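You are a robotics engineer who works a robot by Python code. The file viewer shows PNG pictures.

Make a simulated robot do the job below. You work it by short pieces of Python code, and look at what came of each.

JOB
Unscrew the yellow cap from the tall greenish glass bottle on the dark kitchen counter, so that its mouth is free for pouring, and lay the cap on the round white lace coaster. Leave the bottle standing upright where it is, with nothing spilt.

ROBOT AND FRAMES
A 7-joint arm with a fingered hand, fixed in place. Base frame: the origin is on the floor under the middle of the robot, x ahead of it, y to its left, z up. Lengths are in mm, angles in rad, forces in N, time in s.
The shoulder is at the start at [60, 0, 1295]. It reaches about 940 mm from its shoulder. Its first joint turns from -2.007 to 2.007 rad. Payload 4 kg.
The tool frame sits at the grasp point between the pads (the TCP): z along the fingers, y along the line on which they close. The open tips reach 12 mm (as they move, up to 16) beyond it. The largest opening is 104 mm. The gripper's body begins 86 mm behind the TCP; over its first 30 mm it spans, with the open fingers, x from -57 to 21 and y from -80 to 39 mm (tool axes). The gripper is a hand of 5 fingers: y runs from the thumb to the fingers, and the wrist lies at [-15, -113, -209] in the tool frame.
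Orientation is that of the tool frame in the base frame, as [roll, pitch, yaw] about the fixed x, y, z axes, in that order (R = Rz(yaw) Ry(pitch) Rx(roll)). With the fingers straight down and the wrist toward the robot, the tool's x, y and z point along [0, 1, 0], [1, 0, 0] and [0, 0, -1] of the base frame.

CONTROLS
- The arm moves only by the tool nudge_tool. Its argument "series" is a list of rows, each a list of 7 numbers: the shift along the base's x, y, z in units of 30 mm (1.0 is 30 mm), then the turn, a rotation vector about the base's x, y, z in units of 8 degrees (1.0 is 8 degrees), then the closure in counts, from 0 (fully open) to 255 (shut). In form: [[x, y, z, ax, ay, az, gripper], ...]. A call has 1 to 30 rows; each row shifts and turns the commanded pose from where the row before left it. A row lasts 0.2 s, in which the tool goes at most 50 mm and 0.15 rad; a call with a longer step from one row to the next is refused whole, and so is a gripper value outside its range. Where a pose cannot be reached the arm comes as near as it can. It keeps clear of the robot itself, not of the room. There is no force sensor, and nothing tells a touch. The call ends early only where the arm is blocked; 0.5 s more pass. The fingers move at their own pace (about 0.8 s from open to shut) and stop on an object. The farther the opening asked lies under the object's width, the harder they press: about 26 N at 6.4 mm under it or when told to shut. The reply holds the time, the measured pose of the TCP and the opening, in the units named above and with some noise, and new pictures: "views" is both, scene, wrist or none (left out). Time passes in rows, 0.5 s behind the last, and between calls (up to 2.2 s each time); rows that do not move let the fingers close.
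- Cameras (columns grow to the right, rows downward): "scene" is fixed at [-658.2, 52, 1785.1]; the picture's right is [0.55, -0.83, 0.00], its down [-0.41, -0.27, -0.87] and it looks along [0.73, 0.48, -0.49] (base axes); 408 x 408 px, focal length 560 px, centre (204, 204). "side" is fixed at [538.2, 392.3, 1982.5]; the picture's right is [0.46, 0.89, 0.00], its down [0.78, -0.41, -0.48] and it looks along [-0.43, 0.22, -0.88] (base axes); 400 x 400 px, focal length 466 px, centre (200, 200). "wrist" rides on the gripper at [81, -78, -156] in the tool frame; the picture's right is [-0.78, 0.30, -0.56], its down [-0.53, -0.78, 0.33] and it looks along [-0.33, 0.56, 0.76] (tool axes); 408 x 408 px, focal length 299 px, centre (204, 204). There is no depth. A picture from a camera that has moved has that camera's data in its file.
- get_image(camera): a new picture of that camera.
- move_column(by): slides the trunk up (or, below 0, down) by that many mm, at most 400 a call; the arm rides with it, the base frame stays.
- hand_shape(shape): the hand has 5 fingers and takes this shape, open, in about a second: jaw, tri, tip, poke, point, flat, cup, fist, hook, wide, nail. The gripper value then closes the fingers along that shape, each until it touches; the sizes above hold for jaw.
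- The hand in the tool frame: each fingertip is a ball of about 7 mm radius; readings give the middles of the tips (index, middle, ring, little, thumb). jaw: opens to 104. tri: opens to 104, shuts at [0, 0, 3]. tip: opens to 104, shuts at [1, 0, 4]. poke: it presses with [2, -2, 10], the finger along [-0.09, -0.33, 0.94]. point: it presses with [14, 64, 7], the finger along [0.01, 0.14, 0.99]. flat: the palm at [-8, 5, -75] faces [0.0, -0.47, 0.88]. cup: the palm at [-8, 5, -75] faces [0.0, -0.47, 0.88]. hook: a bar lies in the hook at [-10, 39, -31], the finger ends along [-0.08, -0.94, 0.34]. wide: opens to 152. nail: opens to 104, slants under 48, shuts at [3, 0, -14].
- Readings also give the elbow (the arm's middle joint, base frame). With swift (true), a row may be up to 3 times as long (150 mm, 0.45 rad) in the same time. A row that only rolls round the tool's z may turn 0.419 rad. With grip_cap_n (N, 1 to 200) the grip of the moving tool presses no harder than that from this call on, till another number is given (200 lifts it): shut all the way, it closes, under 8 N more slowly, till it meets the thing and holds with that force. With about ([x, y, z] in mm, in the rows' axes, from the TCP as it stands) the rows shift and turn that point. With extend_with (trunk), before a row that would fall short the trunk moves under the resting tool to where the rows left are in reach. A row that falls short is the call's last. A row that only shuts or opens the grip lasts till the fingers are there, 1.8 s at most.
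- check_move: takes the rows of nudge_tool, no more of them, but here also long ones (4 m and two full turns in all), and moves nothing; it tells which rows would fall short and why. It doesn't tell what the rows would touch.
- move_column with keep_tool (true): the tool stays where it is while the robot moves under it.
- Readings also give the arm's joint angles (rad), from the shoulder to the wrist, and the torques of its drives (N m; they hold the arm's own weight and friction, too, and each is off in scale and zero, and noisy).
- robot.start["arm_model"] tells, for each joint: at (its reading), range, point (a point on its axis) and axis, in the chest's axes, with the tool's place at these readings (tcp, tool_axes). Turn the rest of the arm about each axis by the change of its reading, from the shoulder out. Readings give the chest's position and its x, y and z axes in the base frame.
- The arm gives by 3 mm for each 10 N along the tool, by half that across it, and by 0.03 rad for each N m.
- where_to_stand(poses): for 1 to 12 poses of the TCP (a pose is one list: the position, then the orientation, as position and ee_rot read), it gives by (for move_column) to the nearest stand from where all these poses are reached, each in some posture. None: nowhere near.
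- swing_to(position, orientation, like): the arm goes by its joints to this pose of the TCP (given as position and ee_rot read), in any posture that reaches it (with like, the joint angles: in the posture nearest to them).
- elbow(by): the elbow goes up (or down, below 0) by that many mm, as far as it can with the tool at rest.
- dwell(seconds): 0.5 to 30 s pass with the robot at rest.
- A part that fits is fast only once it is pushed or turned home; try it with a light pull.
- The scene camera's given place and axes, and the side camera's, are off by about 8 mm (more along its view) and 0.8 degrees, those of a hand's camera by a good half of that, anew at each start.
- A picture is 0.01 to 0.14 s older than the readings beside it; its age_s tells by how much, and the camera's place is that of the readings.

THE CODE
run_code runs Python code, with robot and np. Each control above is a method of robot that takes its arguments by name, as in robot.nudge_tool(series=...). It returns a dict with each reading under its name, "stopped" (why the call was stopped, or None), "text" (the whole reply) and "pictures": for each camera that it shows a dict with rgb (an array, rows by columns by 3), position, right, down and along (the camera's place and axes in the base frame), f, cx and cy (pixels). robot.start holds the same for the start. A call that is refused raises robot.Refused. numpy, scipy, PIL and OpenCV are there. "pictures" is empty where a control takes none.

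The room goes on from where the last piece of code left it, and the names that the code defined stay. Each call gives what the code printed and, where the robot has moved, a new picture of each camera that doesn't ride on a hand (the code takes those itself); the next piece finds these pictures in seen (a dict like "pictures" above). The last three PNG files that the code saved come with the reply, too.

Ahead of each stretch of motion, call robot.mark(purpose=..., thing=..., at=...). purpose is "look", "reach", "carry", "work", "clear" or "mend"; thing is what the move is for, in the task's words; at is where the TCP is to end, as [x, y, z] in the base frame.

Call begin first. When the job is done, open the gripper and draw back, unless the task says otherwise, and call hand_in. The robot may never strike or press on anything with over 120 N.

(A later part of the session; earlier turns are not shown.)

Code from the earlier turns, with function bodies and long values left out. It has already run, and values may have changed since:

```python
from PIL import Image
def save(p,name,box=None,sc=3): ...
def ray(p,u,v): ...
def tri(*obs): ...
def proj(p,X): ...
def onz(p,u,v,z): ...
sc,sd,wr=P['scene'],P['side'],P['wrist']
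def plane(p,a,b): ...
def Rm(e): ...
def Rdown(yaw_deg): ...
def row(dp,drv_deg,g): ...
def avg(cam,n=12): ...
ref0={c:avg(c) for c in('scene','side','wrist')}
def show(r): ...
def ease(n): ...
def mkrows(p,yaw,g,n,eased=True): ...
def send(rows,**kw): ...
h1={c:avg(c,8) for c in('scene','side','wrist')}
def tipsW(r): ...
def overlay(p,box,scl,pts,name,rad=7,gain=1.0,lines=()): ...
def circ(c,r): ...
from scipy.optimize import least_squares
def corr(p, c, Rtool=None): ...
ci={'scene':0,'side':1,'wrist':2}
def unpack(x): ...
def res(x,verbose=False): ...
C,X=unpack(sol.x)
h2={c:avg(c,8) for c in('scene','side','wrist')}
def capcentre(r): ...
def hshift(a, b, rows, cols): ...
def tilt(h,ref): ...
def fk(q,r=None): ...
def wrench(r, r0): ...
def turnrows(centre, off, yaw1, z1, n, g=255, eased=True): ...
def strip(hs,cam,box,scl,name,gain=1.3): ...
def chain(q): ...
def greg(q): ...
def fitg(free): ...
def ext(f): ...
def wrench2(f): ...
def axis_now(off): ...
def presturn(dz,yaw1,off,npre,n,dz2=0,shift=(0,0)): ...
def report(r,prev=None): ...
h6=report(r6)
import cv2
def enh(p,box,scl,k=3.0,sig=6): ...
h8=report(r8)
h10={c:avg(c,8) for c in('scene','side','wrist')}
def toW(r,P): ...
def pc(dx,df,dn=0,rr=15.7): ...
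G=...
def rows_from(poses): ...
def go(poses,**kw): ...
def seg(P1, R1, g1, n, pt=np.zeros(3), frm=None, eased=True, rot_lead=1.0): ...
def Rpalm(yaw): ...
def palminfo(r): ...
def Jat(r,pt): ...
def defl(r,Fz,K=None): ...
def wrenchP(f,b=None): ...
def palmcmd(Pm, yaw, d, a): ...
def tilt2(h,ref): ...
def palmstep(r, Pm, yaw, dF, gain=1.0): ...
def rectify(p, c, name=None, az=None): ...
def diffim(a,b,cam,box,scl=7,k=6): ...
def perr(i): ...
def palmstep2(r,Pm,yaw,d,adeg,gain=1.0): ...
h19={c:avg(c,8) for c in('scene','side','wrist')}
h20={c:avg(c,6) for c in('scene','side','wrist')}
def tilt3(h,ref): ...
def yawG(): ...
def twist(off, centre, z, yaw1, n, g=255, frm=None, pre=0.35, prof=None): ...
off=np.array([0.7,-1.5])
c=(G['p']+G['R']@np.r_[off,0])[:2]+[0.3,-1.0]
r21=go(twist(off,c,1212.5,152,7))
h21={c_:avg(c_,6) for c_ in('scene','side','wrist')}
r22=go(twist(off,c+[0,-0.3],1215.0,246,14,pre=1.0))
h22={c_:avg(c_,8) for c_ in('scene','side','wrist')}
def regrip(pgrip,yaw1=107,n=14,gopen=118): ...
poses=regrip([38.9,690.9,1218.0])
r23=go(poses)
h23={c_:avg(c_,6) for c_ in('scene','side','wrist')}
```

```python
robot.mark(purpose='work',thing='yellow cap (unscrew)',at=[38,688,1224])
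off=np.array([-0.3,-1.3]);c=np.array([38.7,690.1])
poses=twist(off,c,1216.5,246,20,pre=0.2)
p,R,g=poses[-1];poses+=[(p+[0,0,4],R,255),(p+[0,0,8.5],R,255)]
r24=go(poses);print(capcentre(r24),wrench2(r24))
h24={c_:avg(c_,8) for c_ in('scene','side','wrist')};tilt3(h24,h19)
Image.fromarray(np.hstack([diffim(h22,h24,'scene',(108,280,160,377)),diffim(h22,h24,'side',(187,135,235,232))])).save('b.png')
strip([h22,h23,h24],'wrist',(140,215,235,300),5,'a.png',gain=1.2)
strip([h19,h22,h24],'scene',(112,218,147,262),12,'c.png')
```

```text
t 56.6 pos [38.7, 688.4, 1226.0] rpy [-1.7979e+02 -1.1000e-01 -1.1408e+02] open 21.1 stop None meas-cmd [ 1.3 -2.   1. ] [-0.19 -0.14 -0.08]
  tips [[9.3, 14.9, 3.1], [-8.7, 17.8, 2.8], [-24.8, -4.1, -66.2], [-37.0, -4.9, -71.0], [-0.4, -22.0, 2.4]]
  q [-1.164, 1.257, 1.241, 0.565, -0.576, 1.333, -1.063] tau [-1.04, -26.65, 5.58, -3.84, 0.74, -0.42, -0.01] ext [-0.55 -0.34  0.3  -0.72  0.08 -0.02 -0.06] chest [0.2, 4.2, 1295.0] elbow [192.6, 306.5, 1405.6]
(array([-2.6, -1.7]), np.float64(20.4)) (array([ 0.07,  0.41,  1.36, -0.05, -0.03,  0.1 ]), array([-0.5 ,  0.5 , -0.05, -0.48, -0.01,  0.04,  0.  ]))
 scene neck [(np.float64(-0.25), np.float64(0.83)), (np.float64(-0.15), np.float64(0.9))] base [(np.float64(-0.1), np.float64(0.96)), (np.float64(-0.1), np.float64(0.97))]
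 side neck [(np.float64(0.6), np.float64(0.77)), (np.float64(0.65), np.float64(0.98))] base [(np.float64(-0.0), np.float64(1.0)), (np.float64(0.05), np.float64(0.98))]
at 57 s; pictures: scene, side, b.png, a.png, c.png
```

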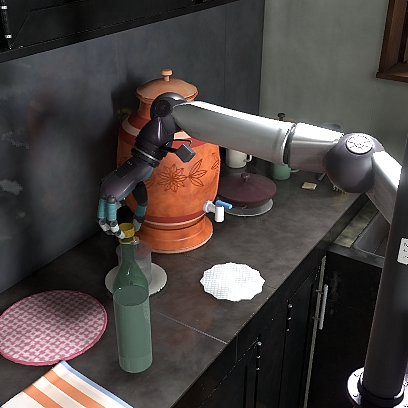

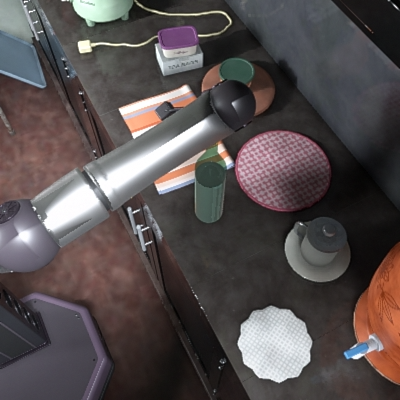

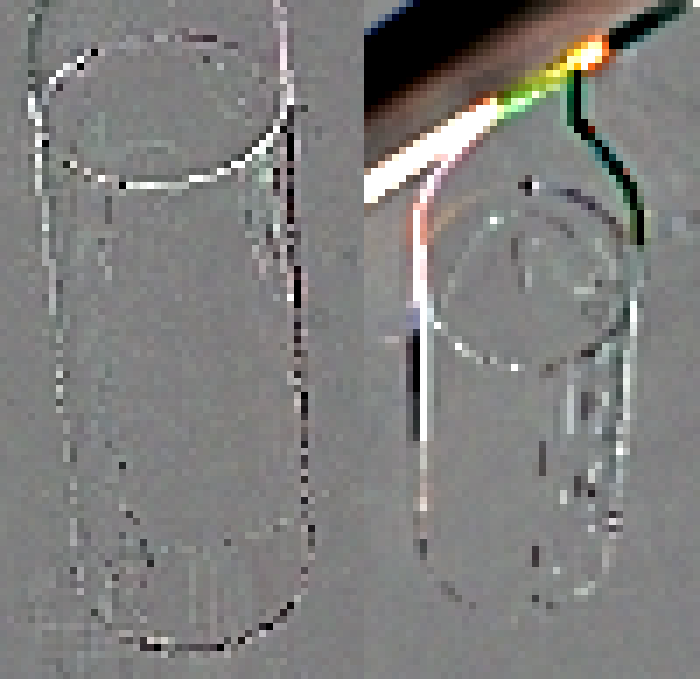

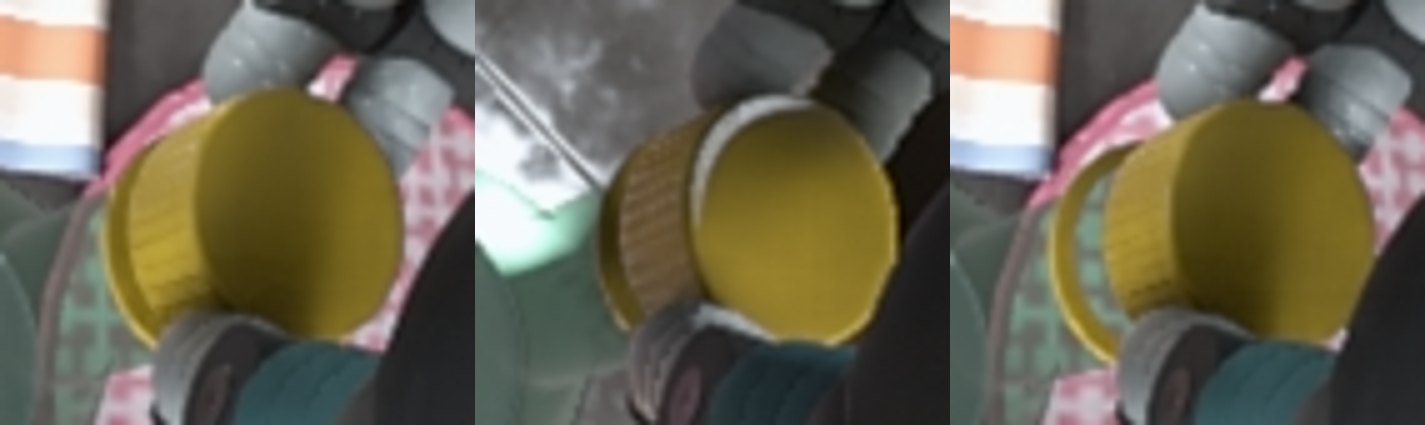

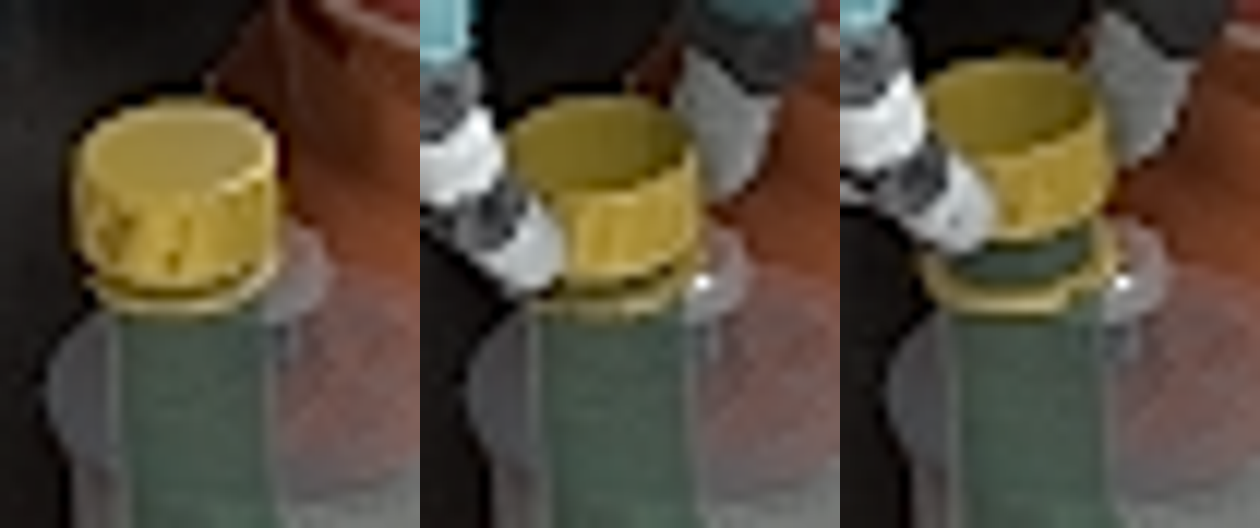

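```python
views=[('scene',ref0['scene']),('side',ref0['side'])]+[('wrist',h['wrist']) for h in(ref0,h1,h2,h6,h10,h19,h9 if 'h9' in globals() else h8)]
cont=[]
for cam,p in views:
    q=corr(p,C[ci[cam]]);a=np.asarray(p['rgb'],float).min(2);u=proj(q,X['coaster'])
    ring=np.array([proj(q,P) for P in circ(X['coaster'],110)]);M=np.zeros(a.shape,np.uint8);cv2.fillPoly(M,[ring.astype(np.int32)],1)
    if M.sum()<50: continue
    hi=np.percentile(a[M>0],85);m=((a>0.72*hi)&(M>0)).astype(np.uint8)
    cs,_=cv2.findContours(m,cv2.RETR_EXTERNAL,cv2.CHAIN_APPROX_NONE);pts=max(cs,key=len)[:,0].astype(float)+0.5
    pts=pts[(pts.min(1)>2)&(pts.max(1)<398)];pts+=0.5*(pts-u)/np.linalg.norm(pts-u,axis=1)[:,None]
    cont.append((q,pts))
def rr(x):
    o=[]
    for q,pts in cont:
        D=q['along']+np.outer((pts[:,0]-q['cx'])/q['f'],q['right'])+np.outer((pts[:,1]-q['cy'])/q['f'],q['down'])
        P=q['position']+D*((x[2]-q['position'][2])/D[:,2])[:,None];o.append(np.linalg.norm(P[:,:2]-x[:2],axis=1)-x[3])
    return np.concatenate(o)
so=least_squares(rr,[*X['coaster'],90],loss='cauchy',f_scale=2.5);print(so.x.round(1),len(cont),np.median(abs(so.fun)).round(1))
print('bottle foot',tri((corr(sc,C[0]),418/3,1084/3),(corr(sd,C[1]),626/3,638/3)))
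co=so.x[:3]
from scipy.interpolate import CubicSpline
def spline_poses(keys,n,g):
    # keys: (t, position, yaw)
    T=[k[0] for k in keys];from scipy.interpolate import PchipInterpolator as PI
    f=PI(T,np.array([[*k[1],k[2]] for k in keys],float));out=[]
    for t in np.linspace(0,T[-1],n+1)[1:]:
        v=f(t);out.append((v[:3],Rdown(v[3]),g))
    return out
p0=G['p'].copy()
poses=[(p0+[-0.3,-0.8,7],G['R'],255),(p0+[-0.3,-0.8,18],G['R'],255)]
p1=poses[-1][0];hov=np.array([co[0]+1,co[1]+3,co[2]+13.6+35])
poses+=spline_poses([(0,p1,246),(1,p1+[3,-1,16],245),(3,p1+[55,-14,30],232),(6,[205,655,1235],207),(10,[350,650,1100],177),(14,hov+[-4,-1,35],162),(16,hov,160)],17,255)
R_=np.array(rows_from(poses));print(np.linalg.norm(R_[:,:3],axis=1).max()*30,np.linalg.norm(R_[:,3:6],axis=1).max()*8)
print(robot.check_move(series=rows_from(poses+[(hov-[0,0,42],Rdown(160),255)]))['text'])
```

```text
[411.8 660.  886.3  83. ] 9 2.5
bottle foot (array([ 43.1, 685. , 883.7]), [np.float64(1.7), np.float64(1.7)])
51.48659983859225 8.088950116465346
every row is in reach
fingertips at the last pose, as now bent (base frame): [[409.0, 678.0, 891.0], [427.0, 675.0, 891.0], [435.0, 649.0, 960.0], [446.0, 644.0, 965.0], [406.0, 641.0, 892.0]]
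at 57 s; pictures: scene, side
```

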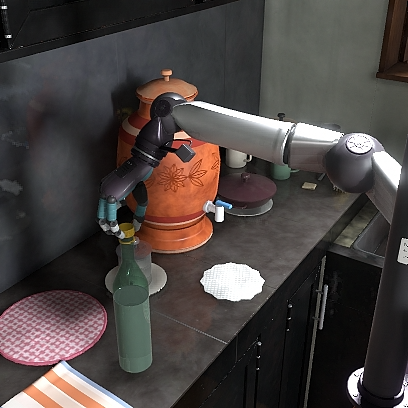

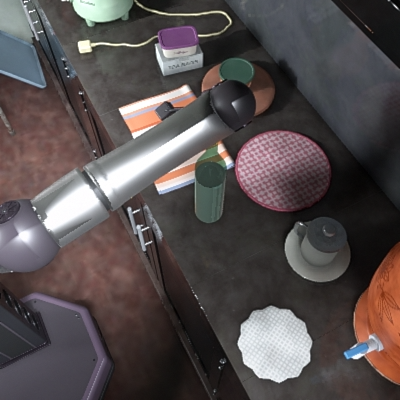

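```python
robot.mark(purpose='carry',thing='yellow cap to the white lace coaster',at=[412,660,899])
poses=poses[:2]+spline_poses([(0,p1,246),(1,p1+[3,-1,16],245),(3,p1+[55,-14,30],232),(6,[205,655,1235],207),(10,[350,650,1100],177),(14,hov+[-4,-1,35],162),(16,hov,160)],20,255)
r25=go(poses);print(capcentre(r25),wrench2(r25))
h25={c_:avg(c_,8) for c_ in('scene','side','wrist')};tilt3(h25,h19)
L=[circ(co,83),circ(co,15.7)]
overlay(corr(h25['wrist'],C[2]),(0,60,408,408),3,tipsW(r25)[[0,1,4]],'a.png',gain=1.0,lines=L)
overlay(corr(h25['scene'],C[0]),(105,205,285,320),7,tipsW(r25)[[0,1,4]],'b.png',gain=1.2,lines=L)
overlay(corr(h25['side'],C[1]),(180,110,340,400),4,tipsW(r25)[[0,1,4]],'c.png',gain=1.2,lines=L)
```

```text
t 62.0 pos [413.7, 660.8, 936.5] rpy [179.85  -0.23 159.8 ] open 21.3 stop None meas-cmd [ 0.9 -2.2  1.6] [ 0.22  0.16 -0.2 ]
  tips [[7.8, 15.7, 3.7], [-8.1, 18.0, 3.1], [-24.8, -4.1, -66.2], [-37.0, -4.9, -71.0], [-0.2, -21.3, 1.6]]
  q [-0.826, 1.496, 0.585, 0.733, -0.754, 0.396, 0.101] tau [-0.86, -27.06, 3.83, -5.28, 0.06, -0.83, 0.03] ext [-0.35  0.48 -0.16  0.03  0.15  0.02 -0.03] chest [1.8, 3.5, 1295.9] elbow [298.3, 259.0, 1322.0]
(array([-2.8, -1.4]), np.float64(20.1)) (array([-0.12,  0.3 , -0.53,  0.  ,  0.05,  0.04]), array([-0.13,  0.11, -0.22, -0.18,  0.11,  0.01, -0.03]))
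 scene neck [(np.float64(-0.15), np.float64(0.89)), (np.float64(-0.0), np.float64(0.97))] base [(np.float64(-0.05), np.float64(0.95)), (np.float64(-0.0), np.float64(0.98))]
 side neck [(np.float64(0.05), np.float64(0.99)), (np.float64(0.1), np.float64(0.99))] base [(np.float64(-0.0), np.float64(1.0)), (np.float64(0.1), np.float64(0.98))]
at 62 s; pictures: scene, side, a.png, b.png, c.png
```

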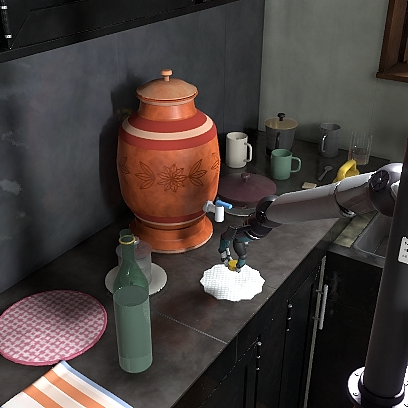

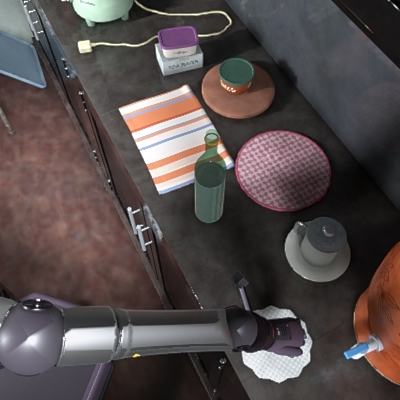

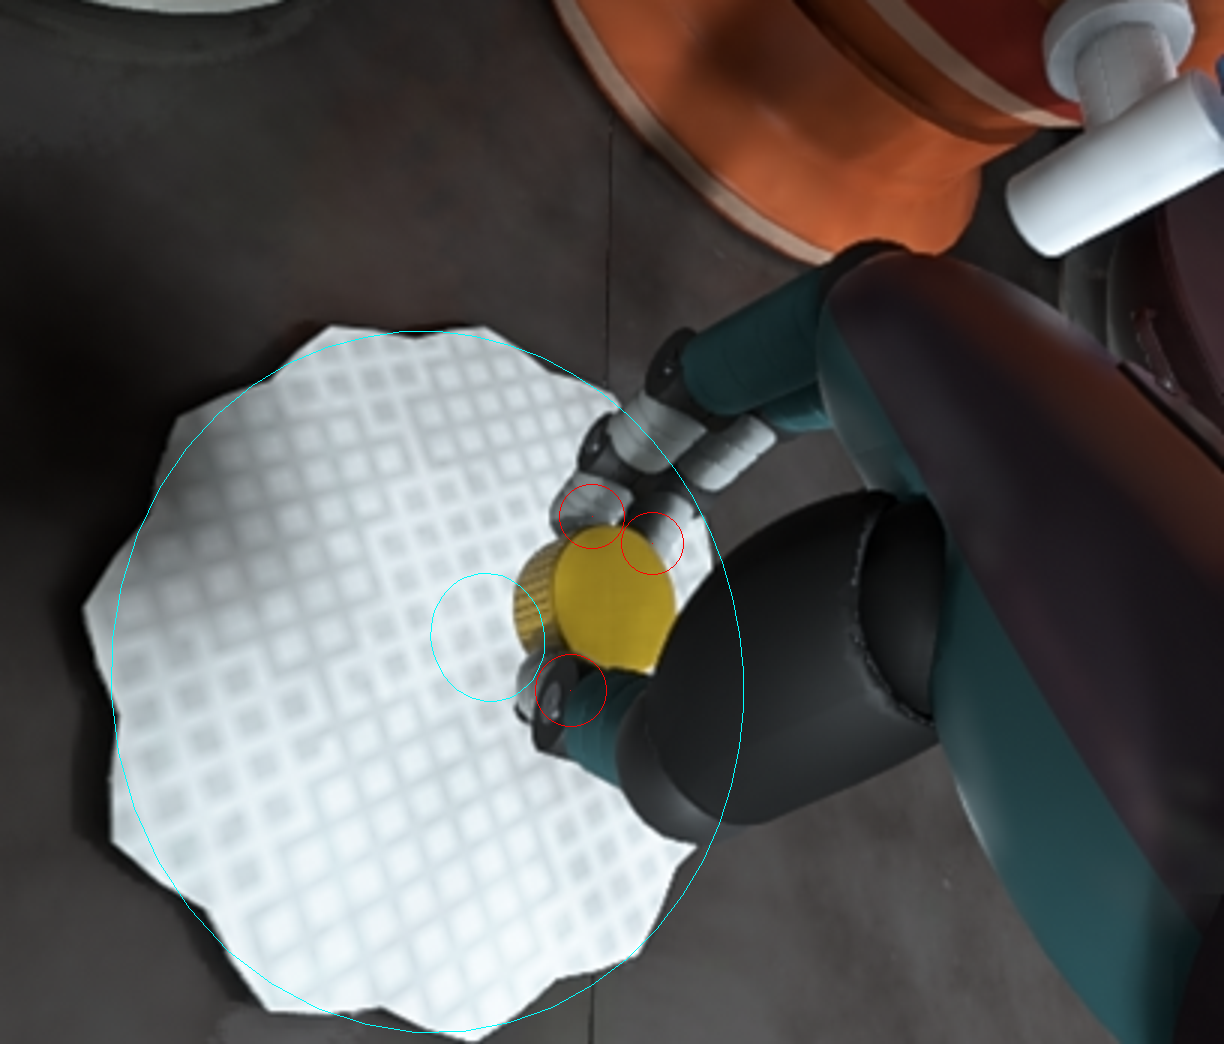

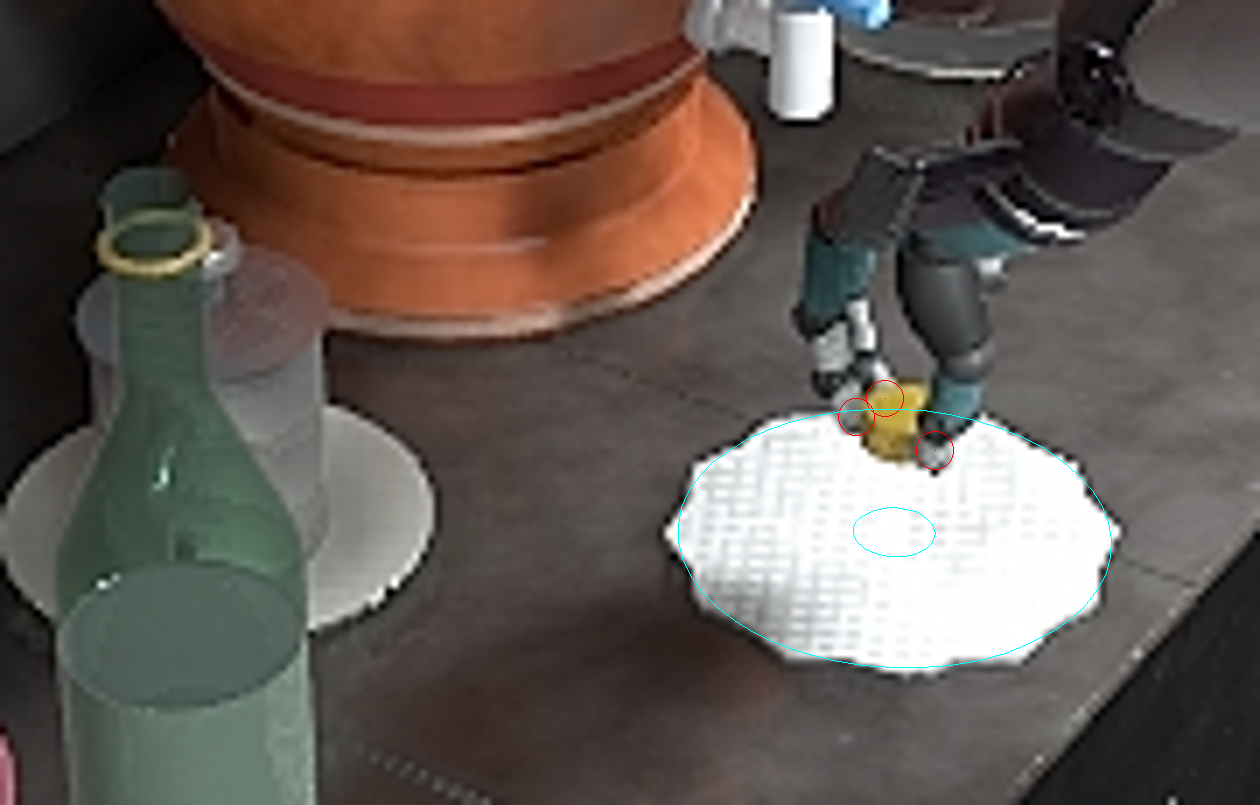

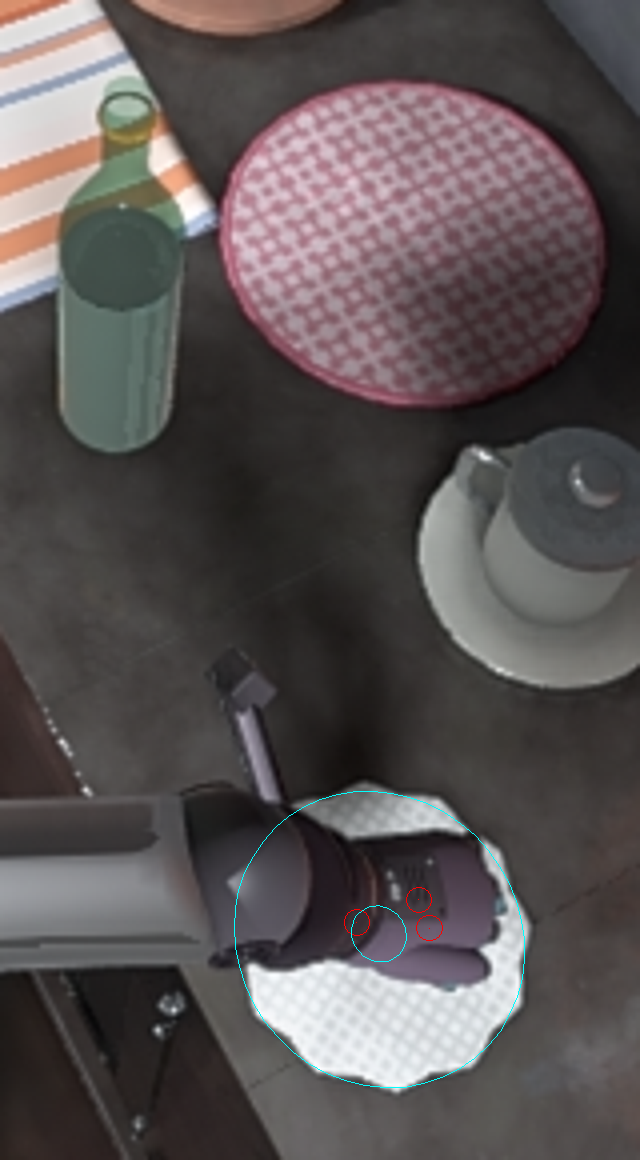

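```python
r26=go(seg([410.5,663.0,895.0],Rdown(160),255,5));print(capcentre(r26),wrench2(r26))
h26={c_:avg(c_,6) for c_ in('scene','wrist')}
overlay(corr(h26['wrist'],C[2]),(100,180,280,340),6,[],'a.png',gain=1.0)
overlay(corr(h26['scene'],C[0]),(200,245,270,305),14,[],'b.png',gain=1.0,lines=L)
```

```text
t 63.6 pos [412.6, 660.2, 896.5] rpy [179.85  -0.23 159.74] open 20.5 stop None meas-cmd [ 2.1 -2.8  1.5] [ 0.22  0.16 -0.26]
  tips [[9.2, 14.9, 3.6], [-8.1, 18.0, 3.1], [-24.8, -4.1, -66.2], [-37.0, -4.9, -71.0], [-0.2, -21.3, 1.6]]
  q [-0.845, 1.587, 0.585, 0.658, -0.749, 0.37, 0.072] tau [0.61, -24.68, 3.81, -5.28, -0.04, -0.51, -0.07] ext [ 1.12  2.93  0.06 -0.11  0.04  0.35 -0.13] chest [1.6, 3.4, 1296.0] elbow [293.8, 262.4, 1291.8]
(array([-2.6, -1.3]), np.float64(20.1)) (array([ 0.83, -0.72, -1.37,  0.  ,  0.15,  0.13]), array([ 0.45,  1.84,  0.6 , -0.45,  0.12,  0.06, -0.06]))
at 64 s; pictures: scene, side, a.png, b.png
```

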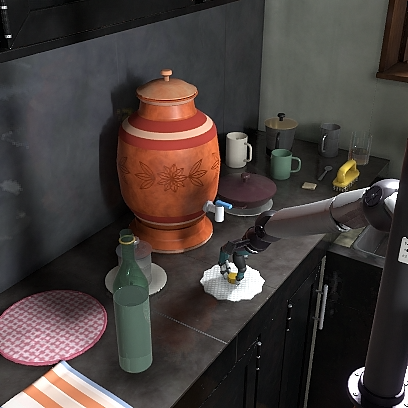

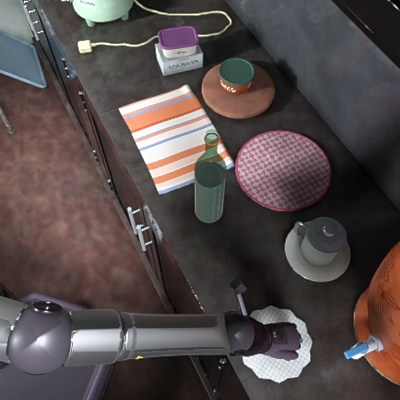

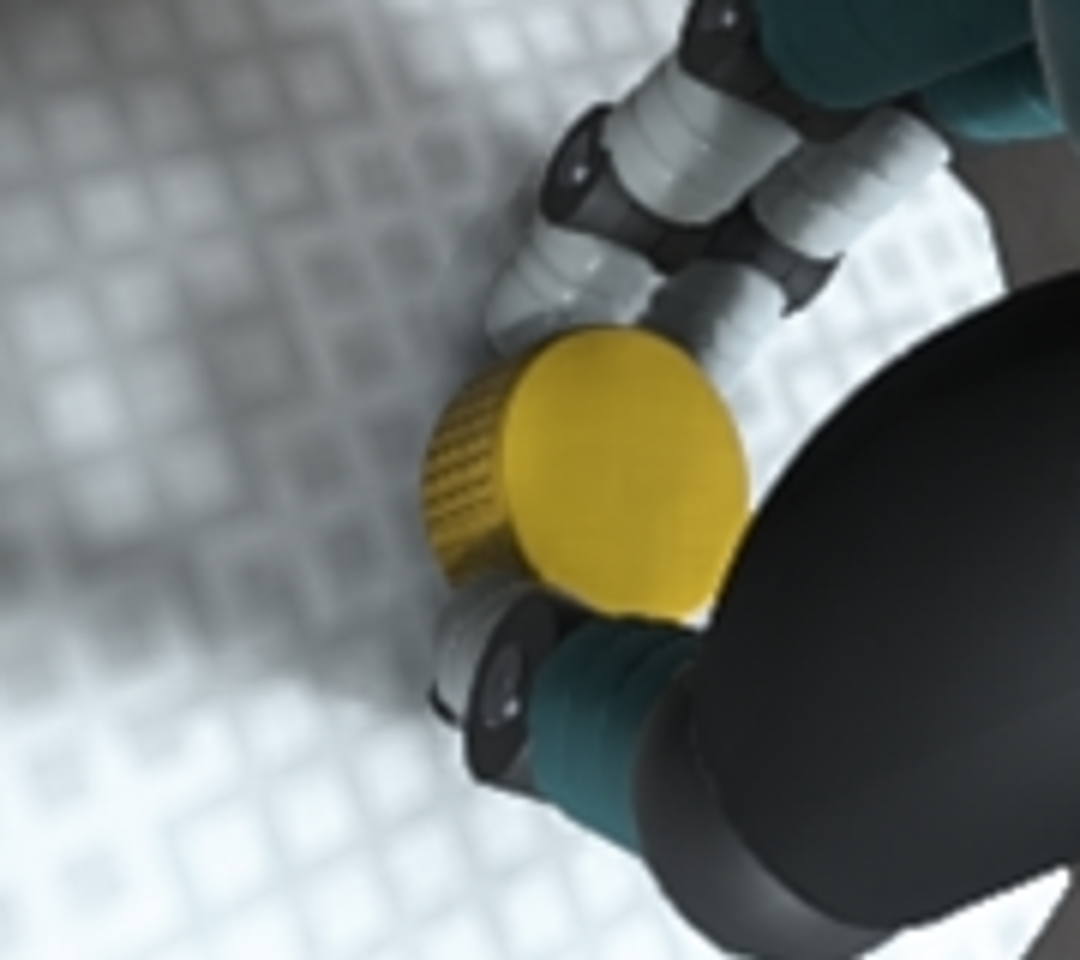

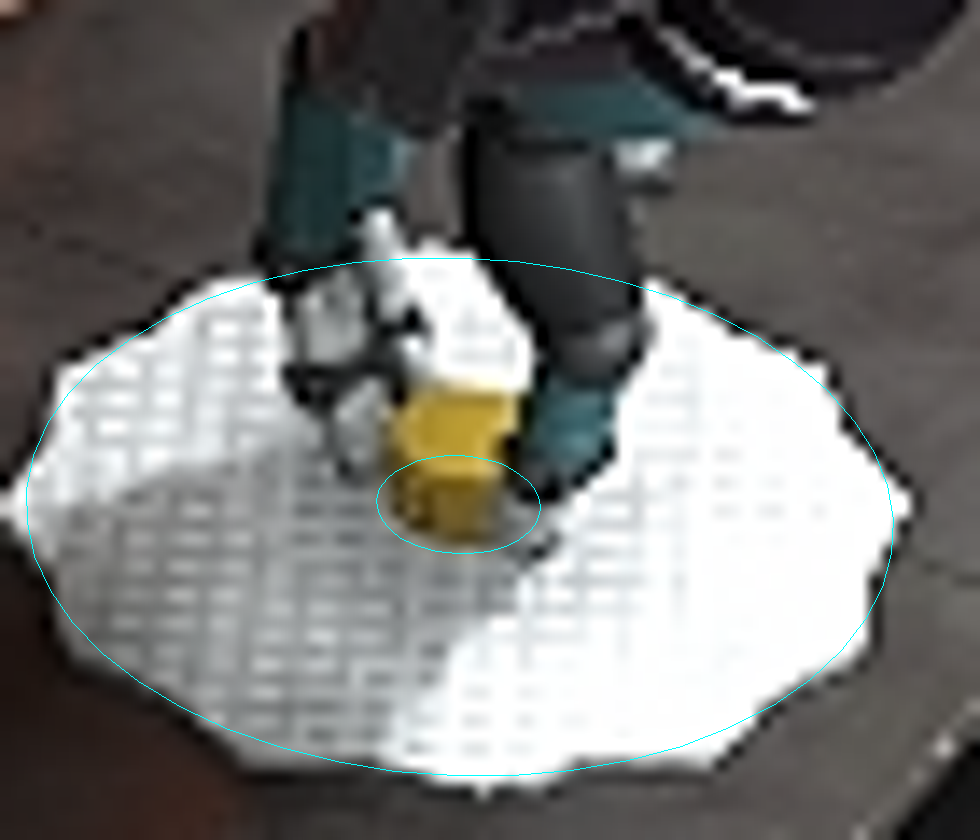

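```python
r27=go(seg(G['p']+[0,0,-3],Rdown(160),255,1));print(capcentre(r27),wrench2(r27))
h27={c_:avg(c_,6) for c_ in('scene','wrist')}
strip([h26,h27],'wrist',(130,200,240,320),6,'a.png',gain=1.0)
```

```text
t 64.1 pos [413.1, 660.1, 896.4] rpy [179.85  -0.23 159.74] open 20.6 stop None meas-cmd [ 2.6 -2.9  4.4] [ 0.22  0.16 -0.26]
  tips [[9.2, 14.9, 3.6], [-11.4, 16.6, 3.3], [-24.8, -4.1, -66.2], [-37.0, -4.9, -71.0], [0.8, -20.4, 1.6]]
  q [-0.845, 1.59, 0.588, 0.653, -0.749, 0.372, 0.068] tau [-0.95, -22.39, 3.69, -4.25, 0.07, -0.31, -0.03] ext [-0.44  5.23 -0.06  0.91  0.15  0.55 -0.09] chest [1.9, 2.8, 1295.8] elbow [294.8, 262.3, 1288.1]
(array([-2.5, -1. ]), np.float64(19.7)) (array([-0.26,  0.65, -4.55, -0.03,  0.12,  0.1 ]), array([ 0.05,  1.95,  0.43, -0.64,  0.11,  0.07, -0.05]))
at 64 s; pictures: scene, side, a.png
```

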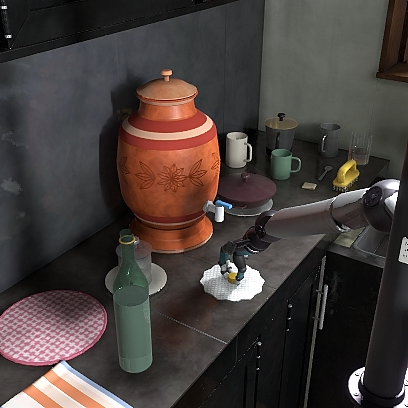

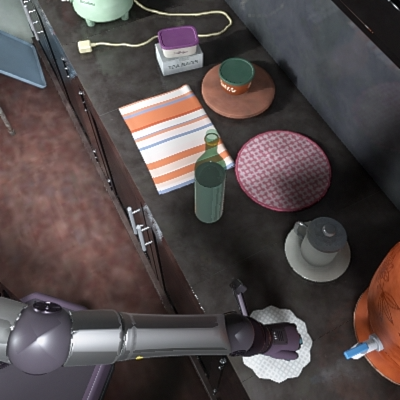

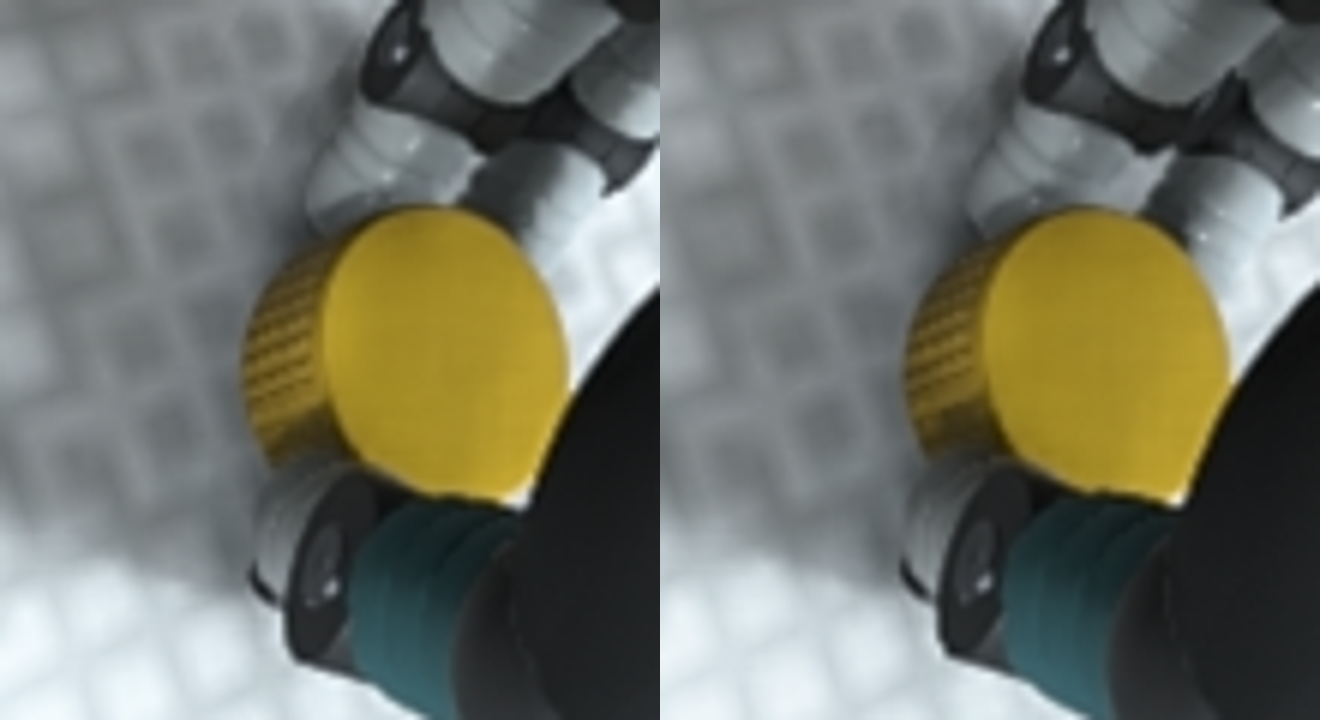

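```python
robot.mark(purpose='clear',thing='yellow cap',at=[385,560,1060])
p=G['p'].copy();R=G['R']
poses=[(p+[0,0,3.5],R,255),(p+[0,0,5],R,170),(p+[0,0,7],R,135),(p+[0,0,13],R,115),(p+[0,-1,28],R,95)]
poses+=spline_poses([(0,poses[-1][0],160),(1,p+[-2,-8,52],160),(4,p+[-18,-68,135],160),(6,[385,560,1060],160)],6,0)
poses=[(a,b,g if i<5 else max(0,95-25*(i-4))) for i,(a,b,g) in enumerate(poses)]
print(robot.check_move(series=rows_from(poses))['text'])
r28=go(poses)
h28={c_:avg(c_,8) for c_ in('scene','side','wrist')};tilt3(h28,h19)
save(h28['wrist'],'a.png',sc=2);save(h28['scene'],'b.png',(100,200,290,385),6)
Image.fromarray(np.hstack([diffim(ref0,h28,'scene',(0,0,408,400),2,3),diffim(ref0,h28,'side',(0,0,400,400),2,3)])).save('c.png')
```

```text
every row is in reach
fingertips at the last pose, as now bent (base frame): [[381.0, 575.0, 1058.0], [401.0, 570.0, 1058.0], [407.0, 546.0, 1127.0], [418.0, 540.0, 1132.0], [377.0, 539.0, 1059.0]]
t 67.7 pos [384.1, 559.0, 1061.6] rpy [179.97  -0.23 159.8 ] open 96.1 stop None meas-cmd [-0.9 -1.   1.6] [ 0.11  0.2  -0.2 ]
  tips [[8.9, 57.7, 3.1], [-9.4, 58.9, 4.3], [-24.6, -7.1, -55.2], [-35.9, -8.1, -62.6], [0.2, -60.2, 1.1]]
  q [-0.663, 0.986, 0.503, 1.398, -0.768, 0.253, 0.304] tau [-0.86, -22.38, 4.34, -5.51, 0.04, -0.78, 0.11] ext [-0.35  0.44  0.1  -0.1   0.17  0.04  0.05] chest [1.0, 2.8, 1295.9] elbow [292.4, 174.1, 1488.8]
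 scene neck [(np.float64(-0.15), np.float64(0.9)), (np.float64(-0.0), np.float64(0.96))] base [(np.float64(-0.05), np.float64(0.97)), (np.float64(-0.05), np.float64(0.98))]
 side neck [(np.float64(0.05), np.float64(0.99)), (np.float64(0.1), np.float64(0.99))] base [(np.float64(-0.0), np.float64(1.0)), (np.float64(0.05), np.float64(0.99))]
at 72 s; pictures: scene, side, a.png, b.png, c.png
```

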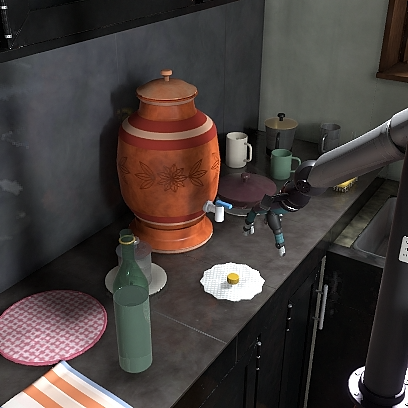

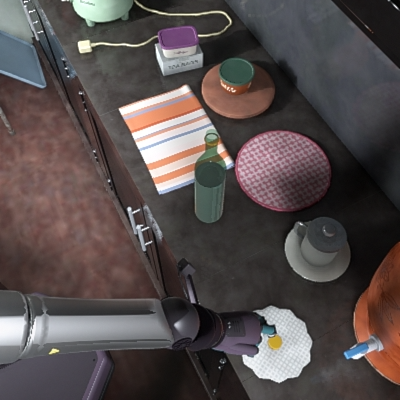

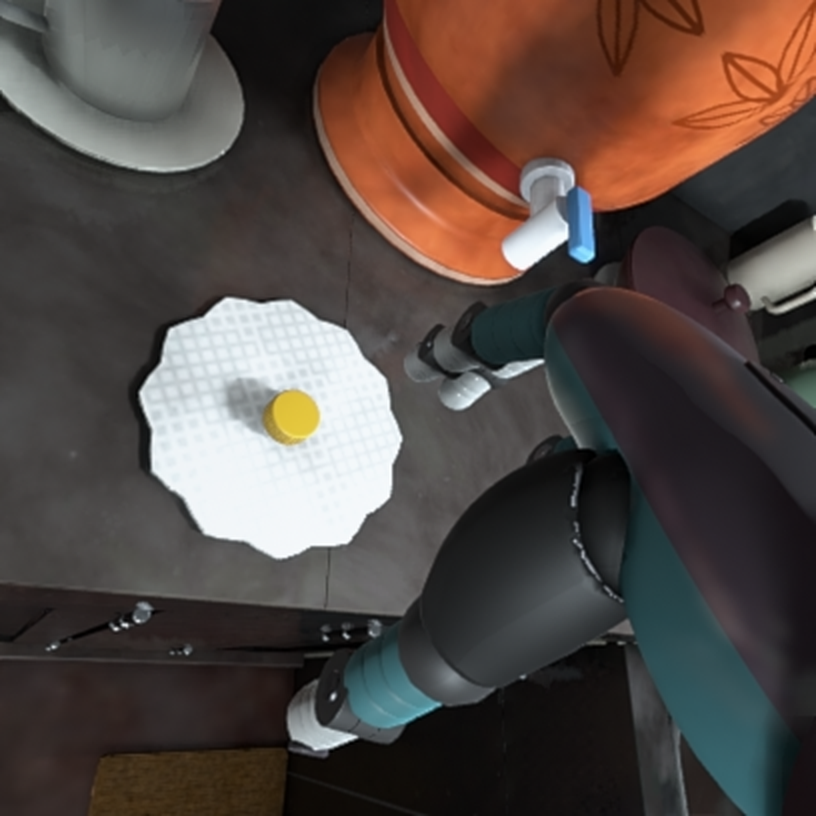

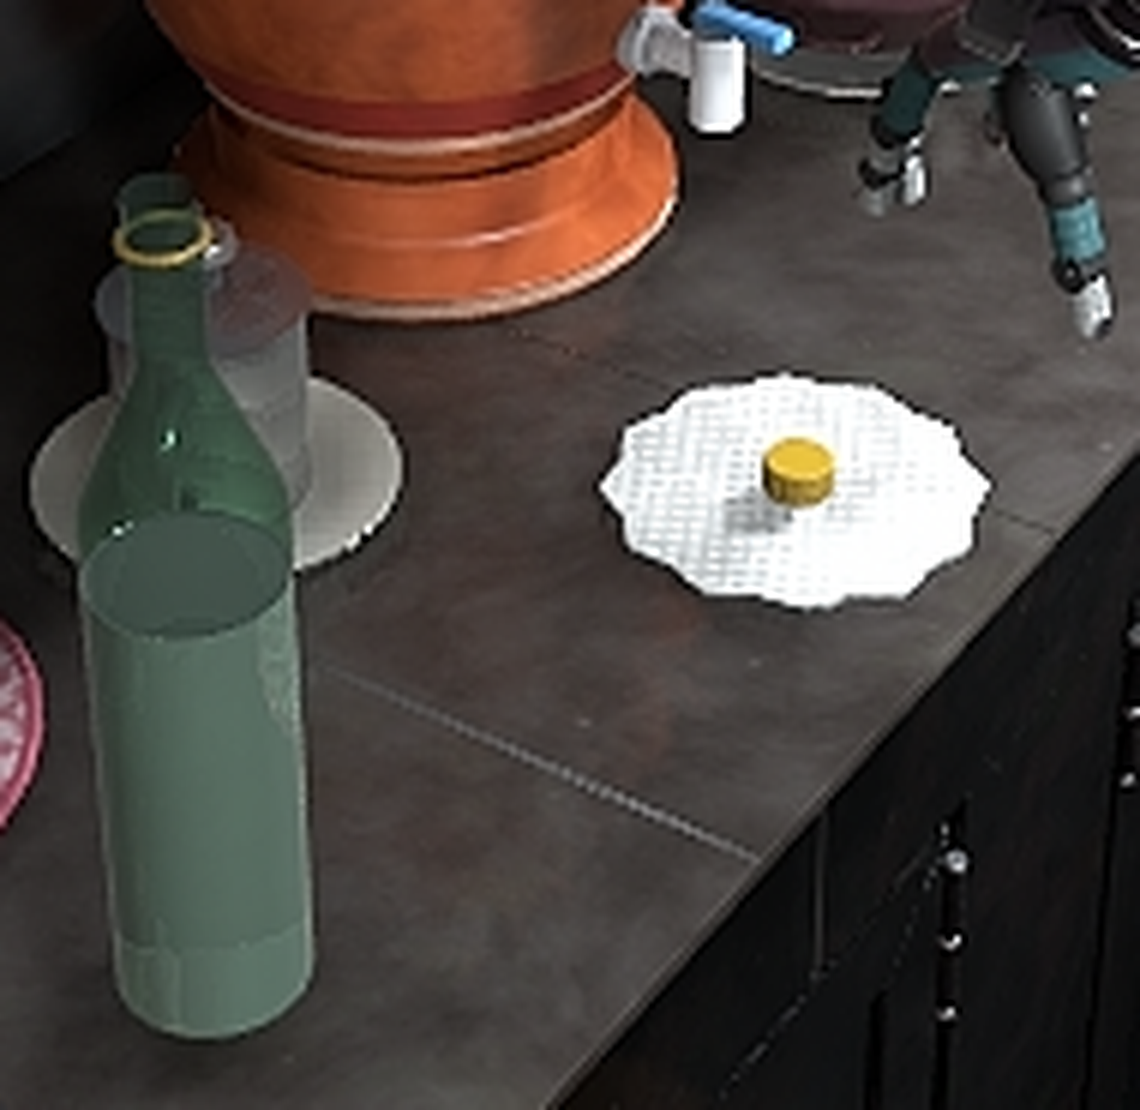

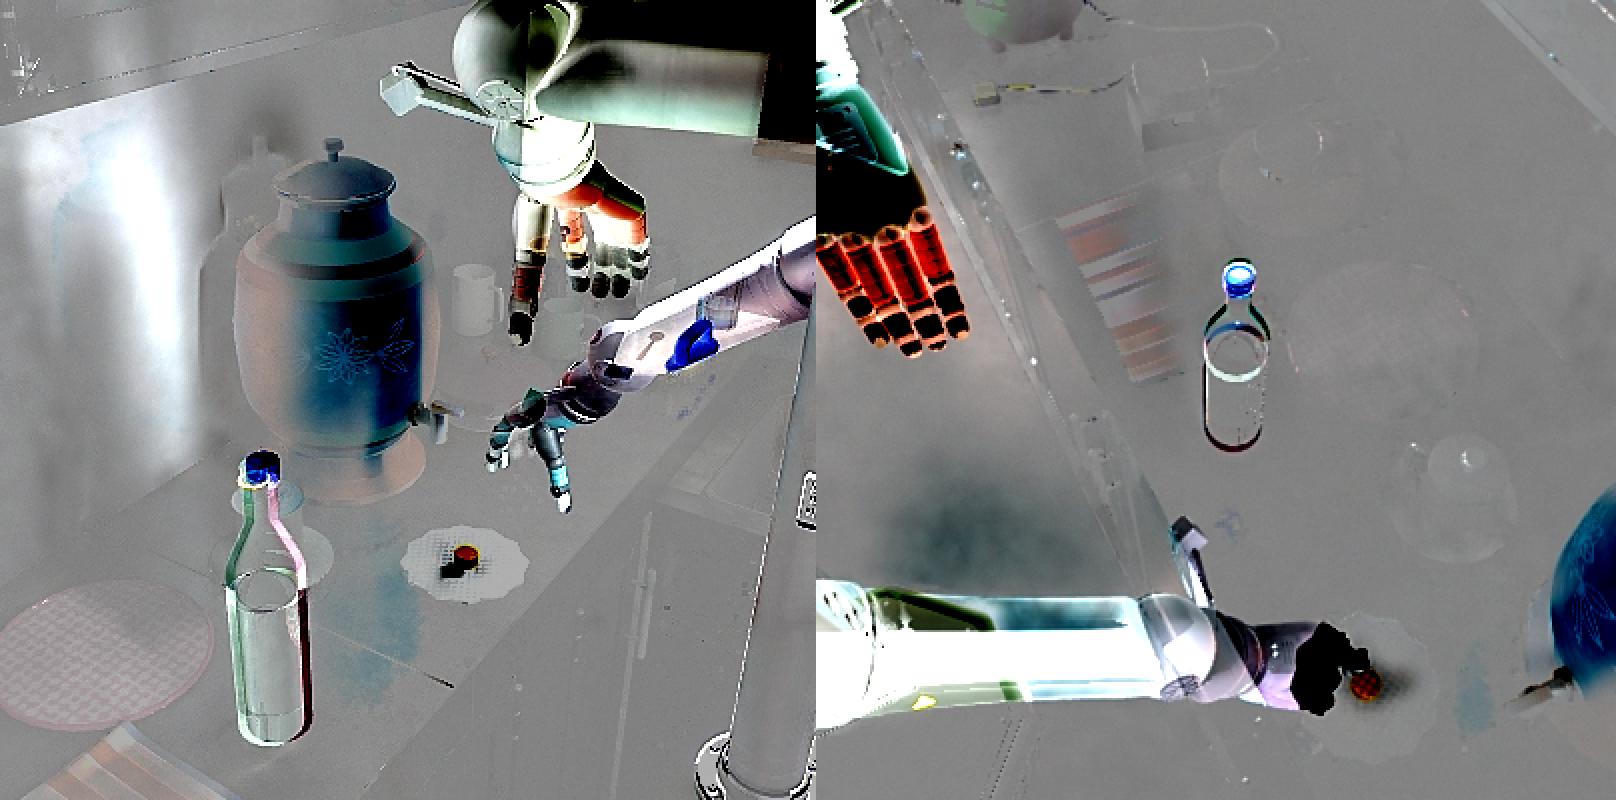

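Request:
hand_in()

```text
Handed in.
```

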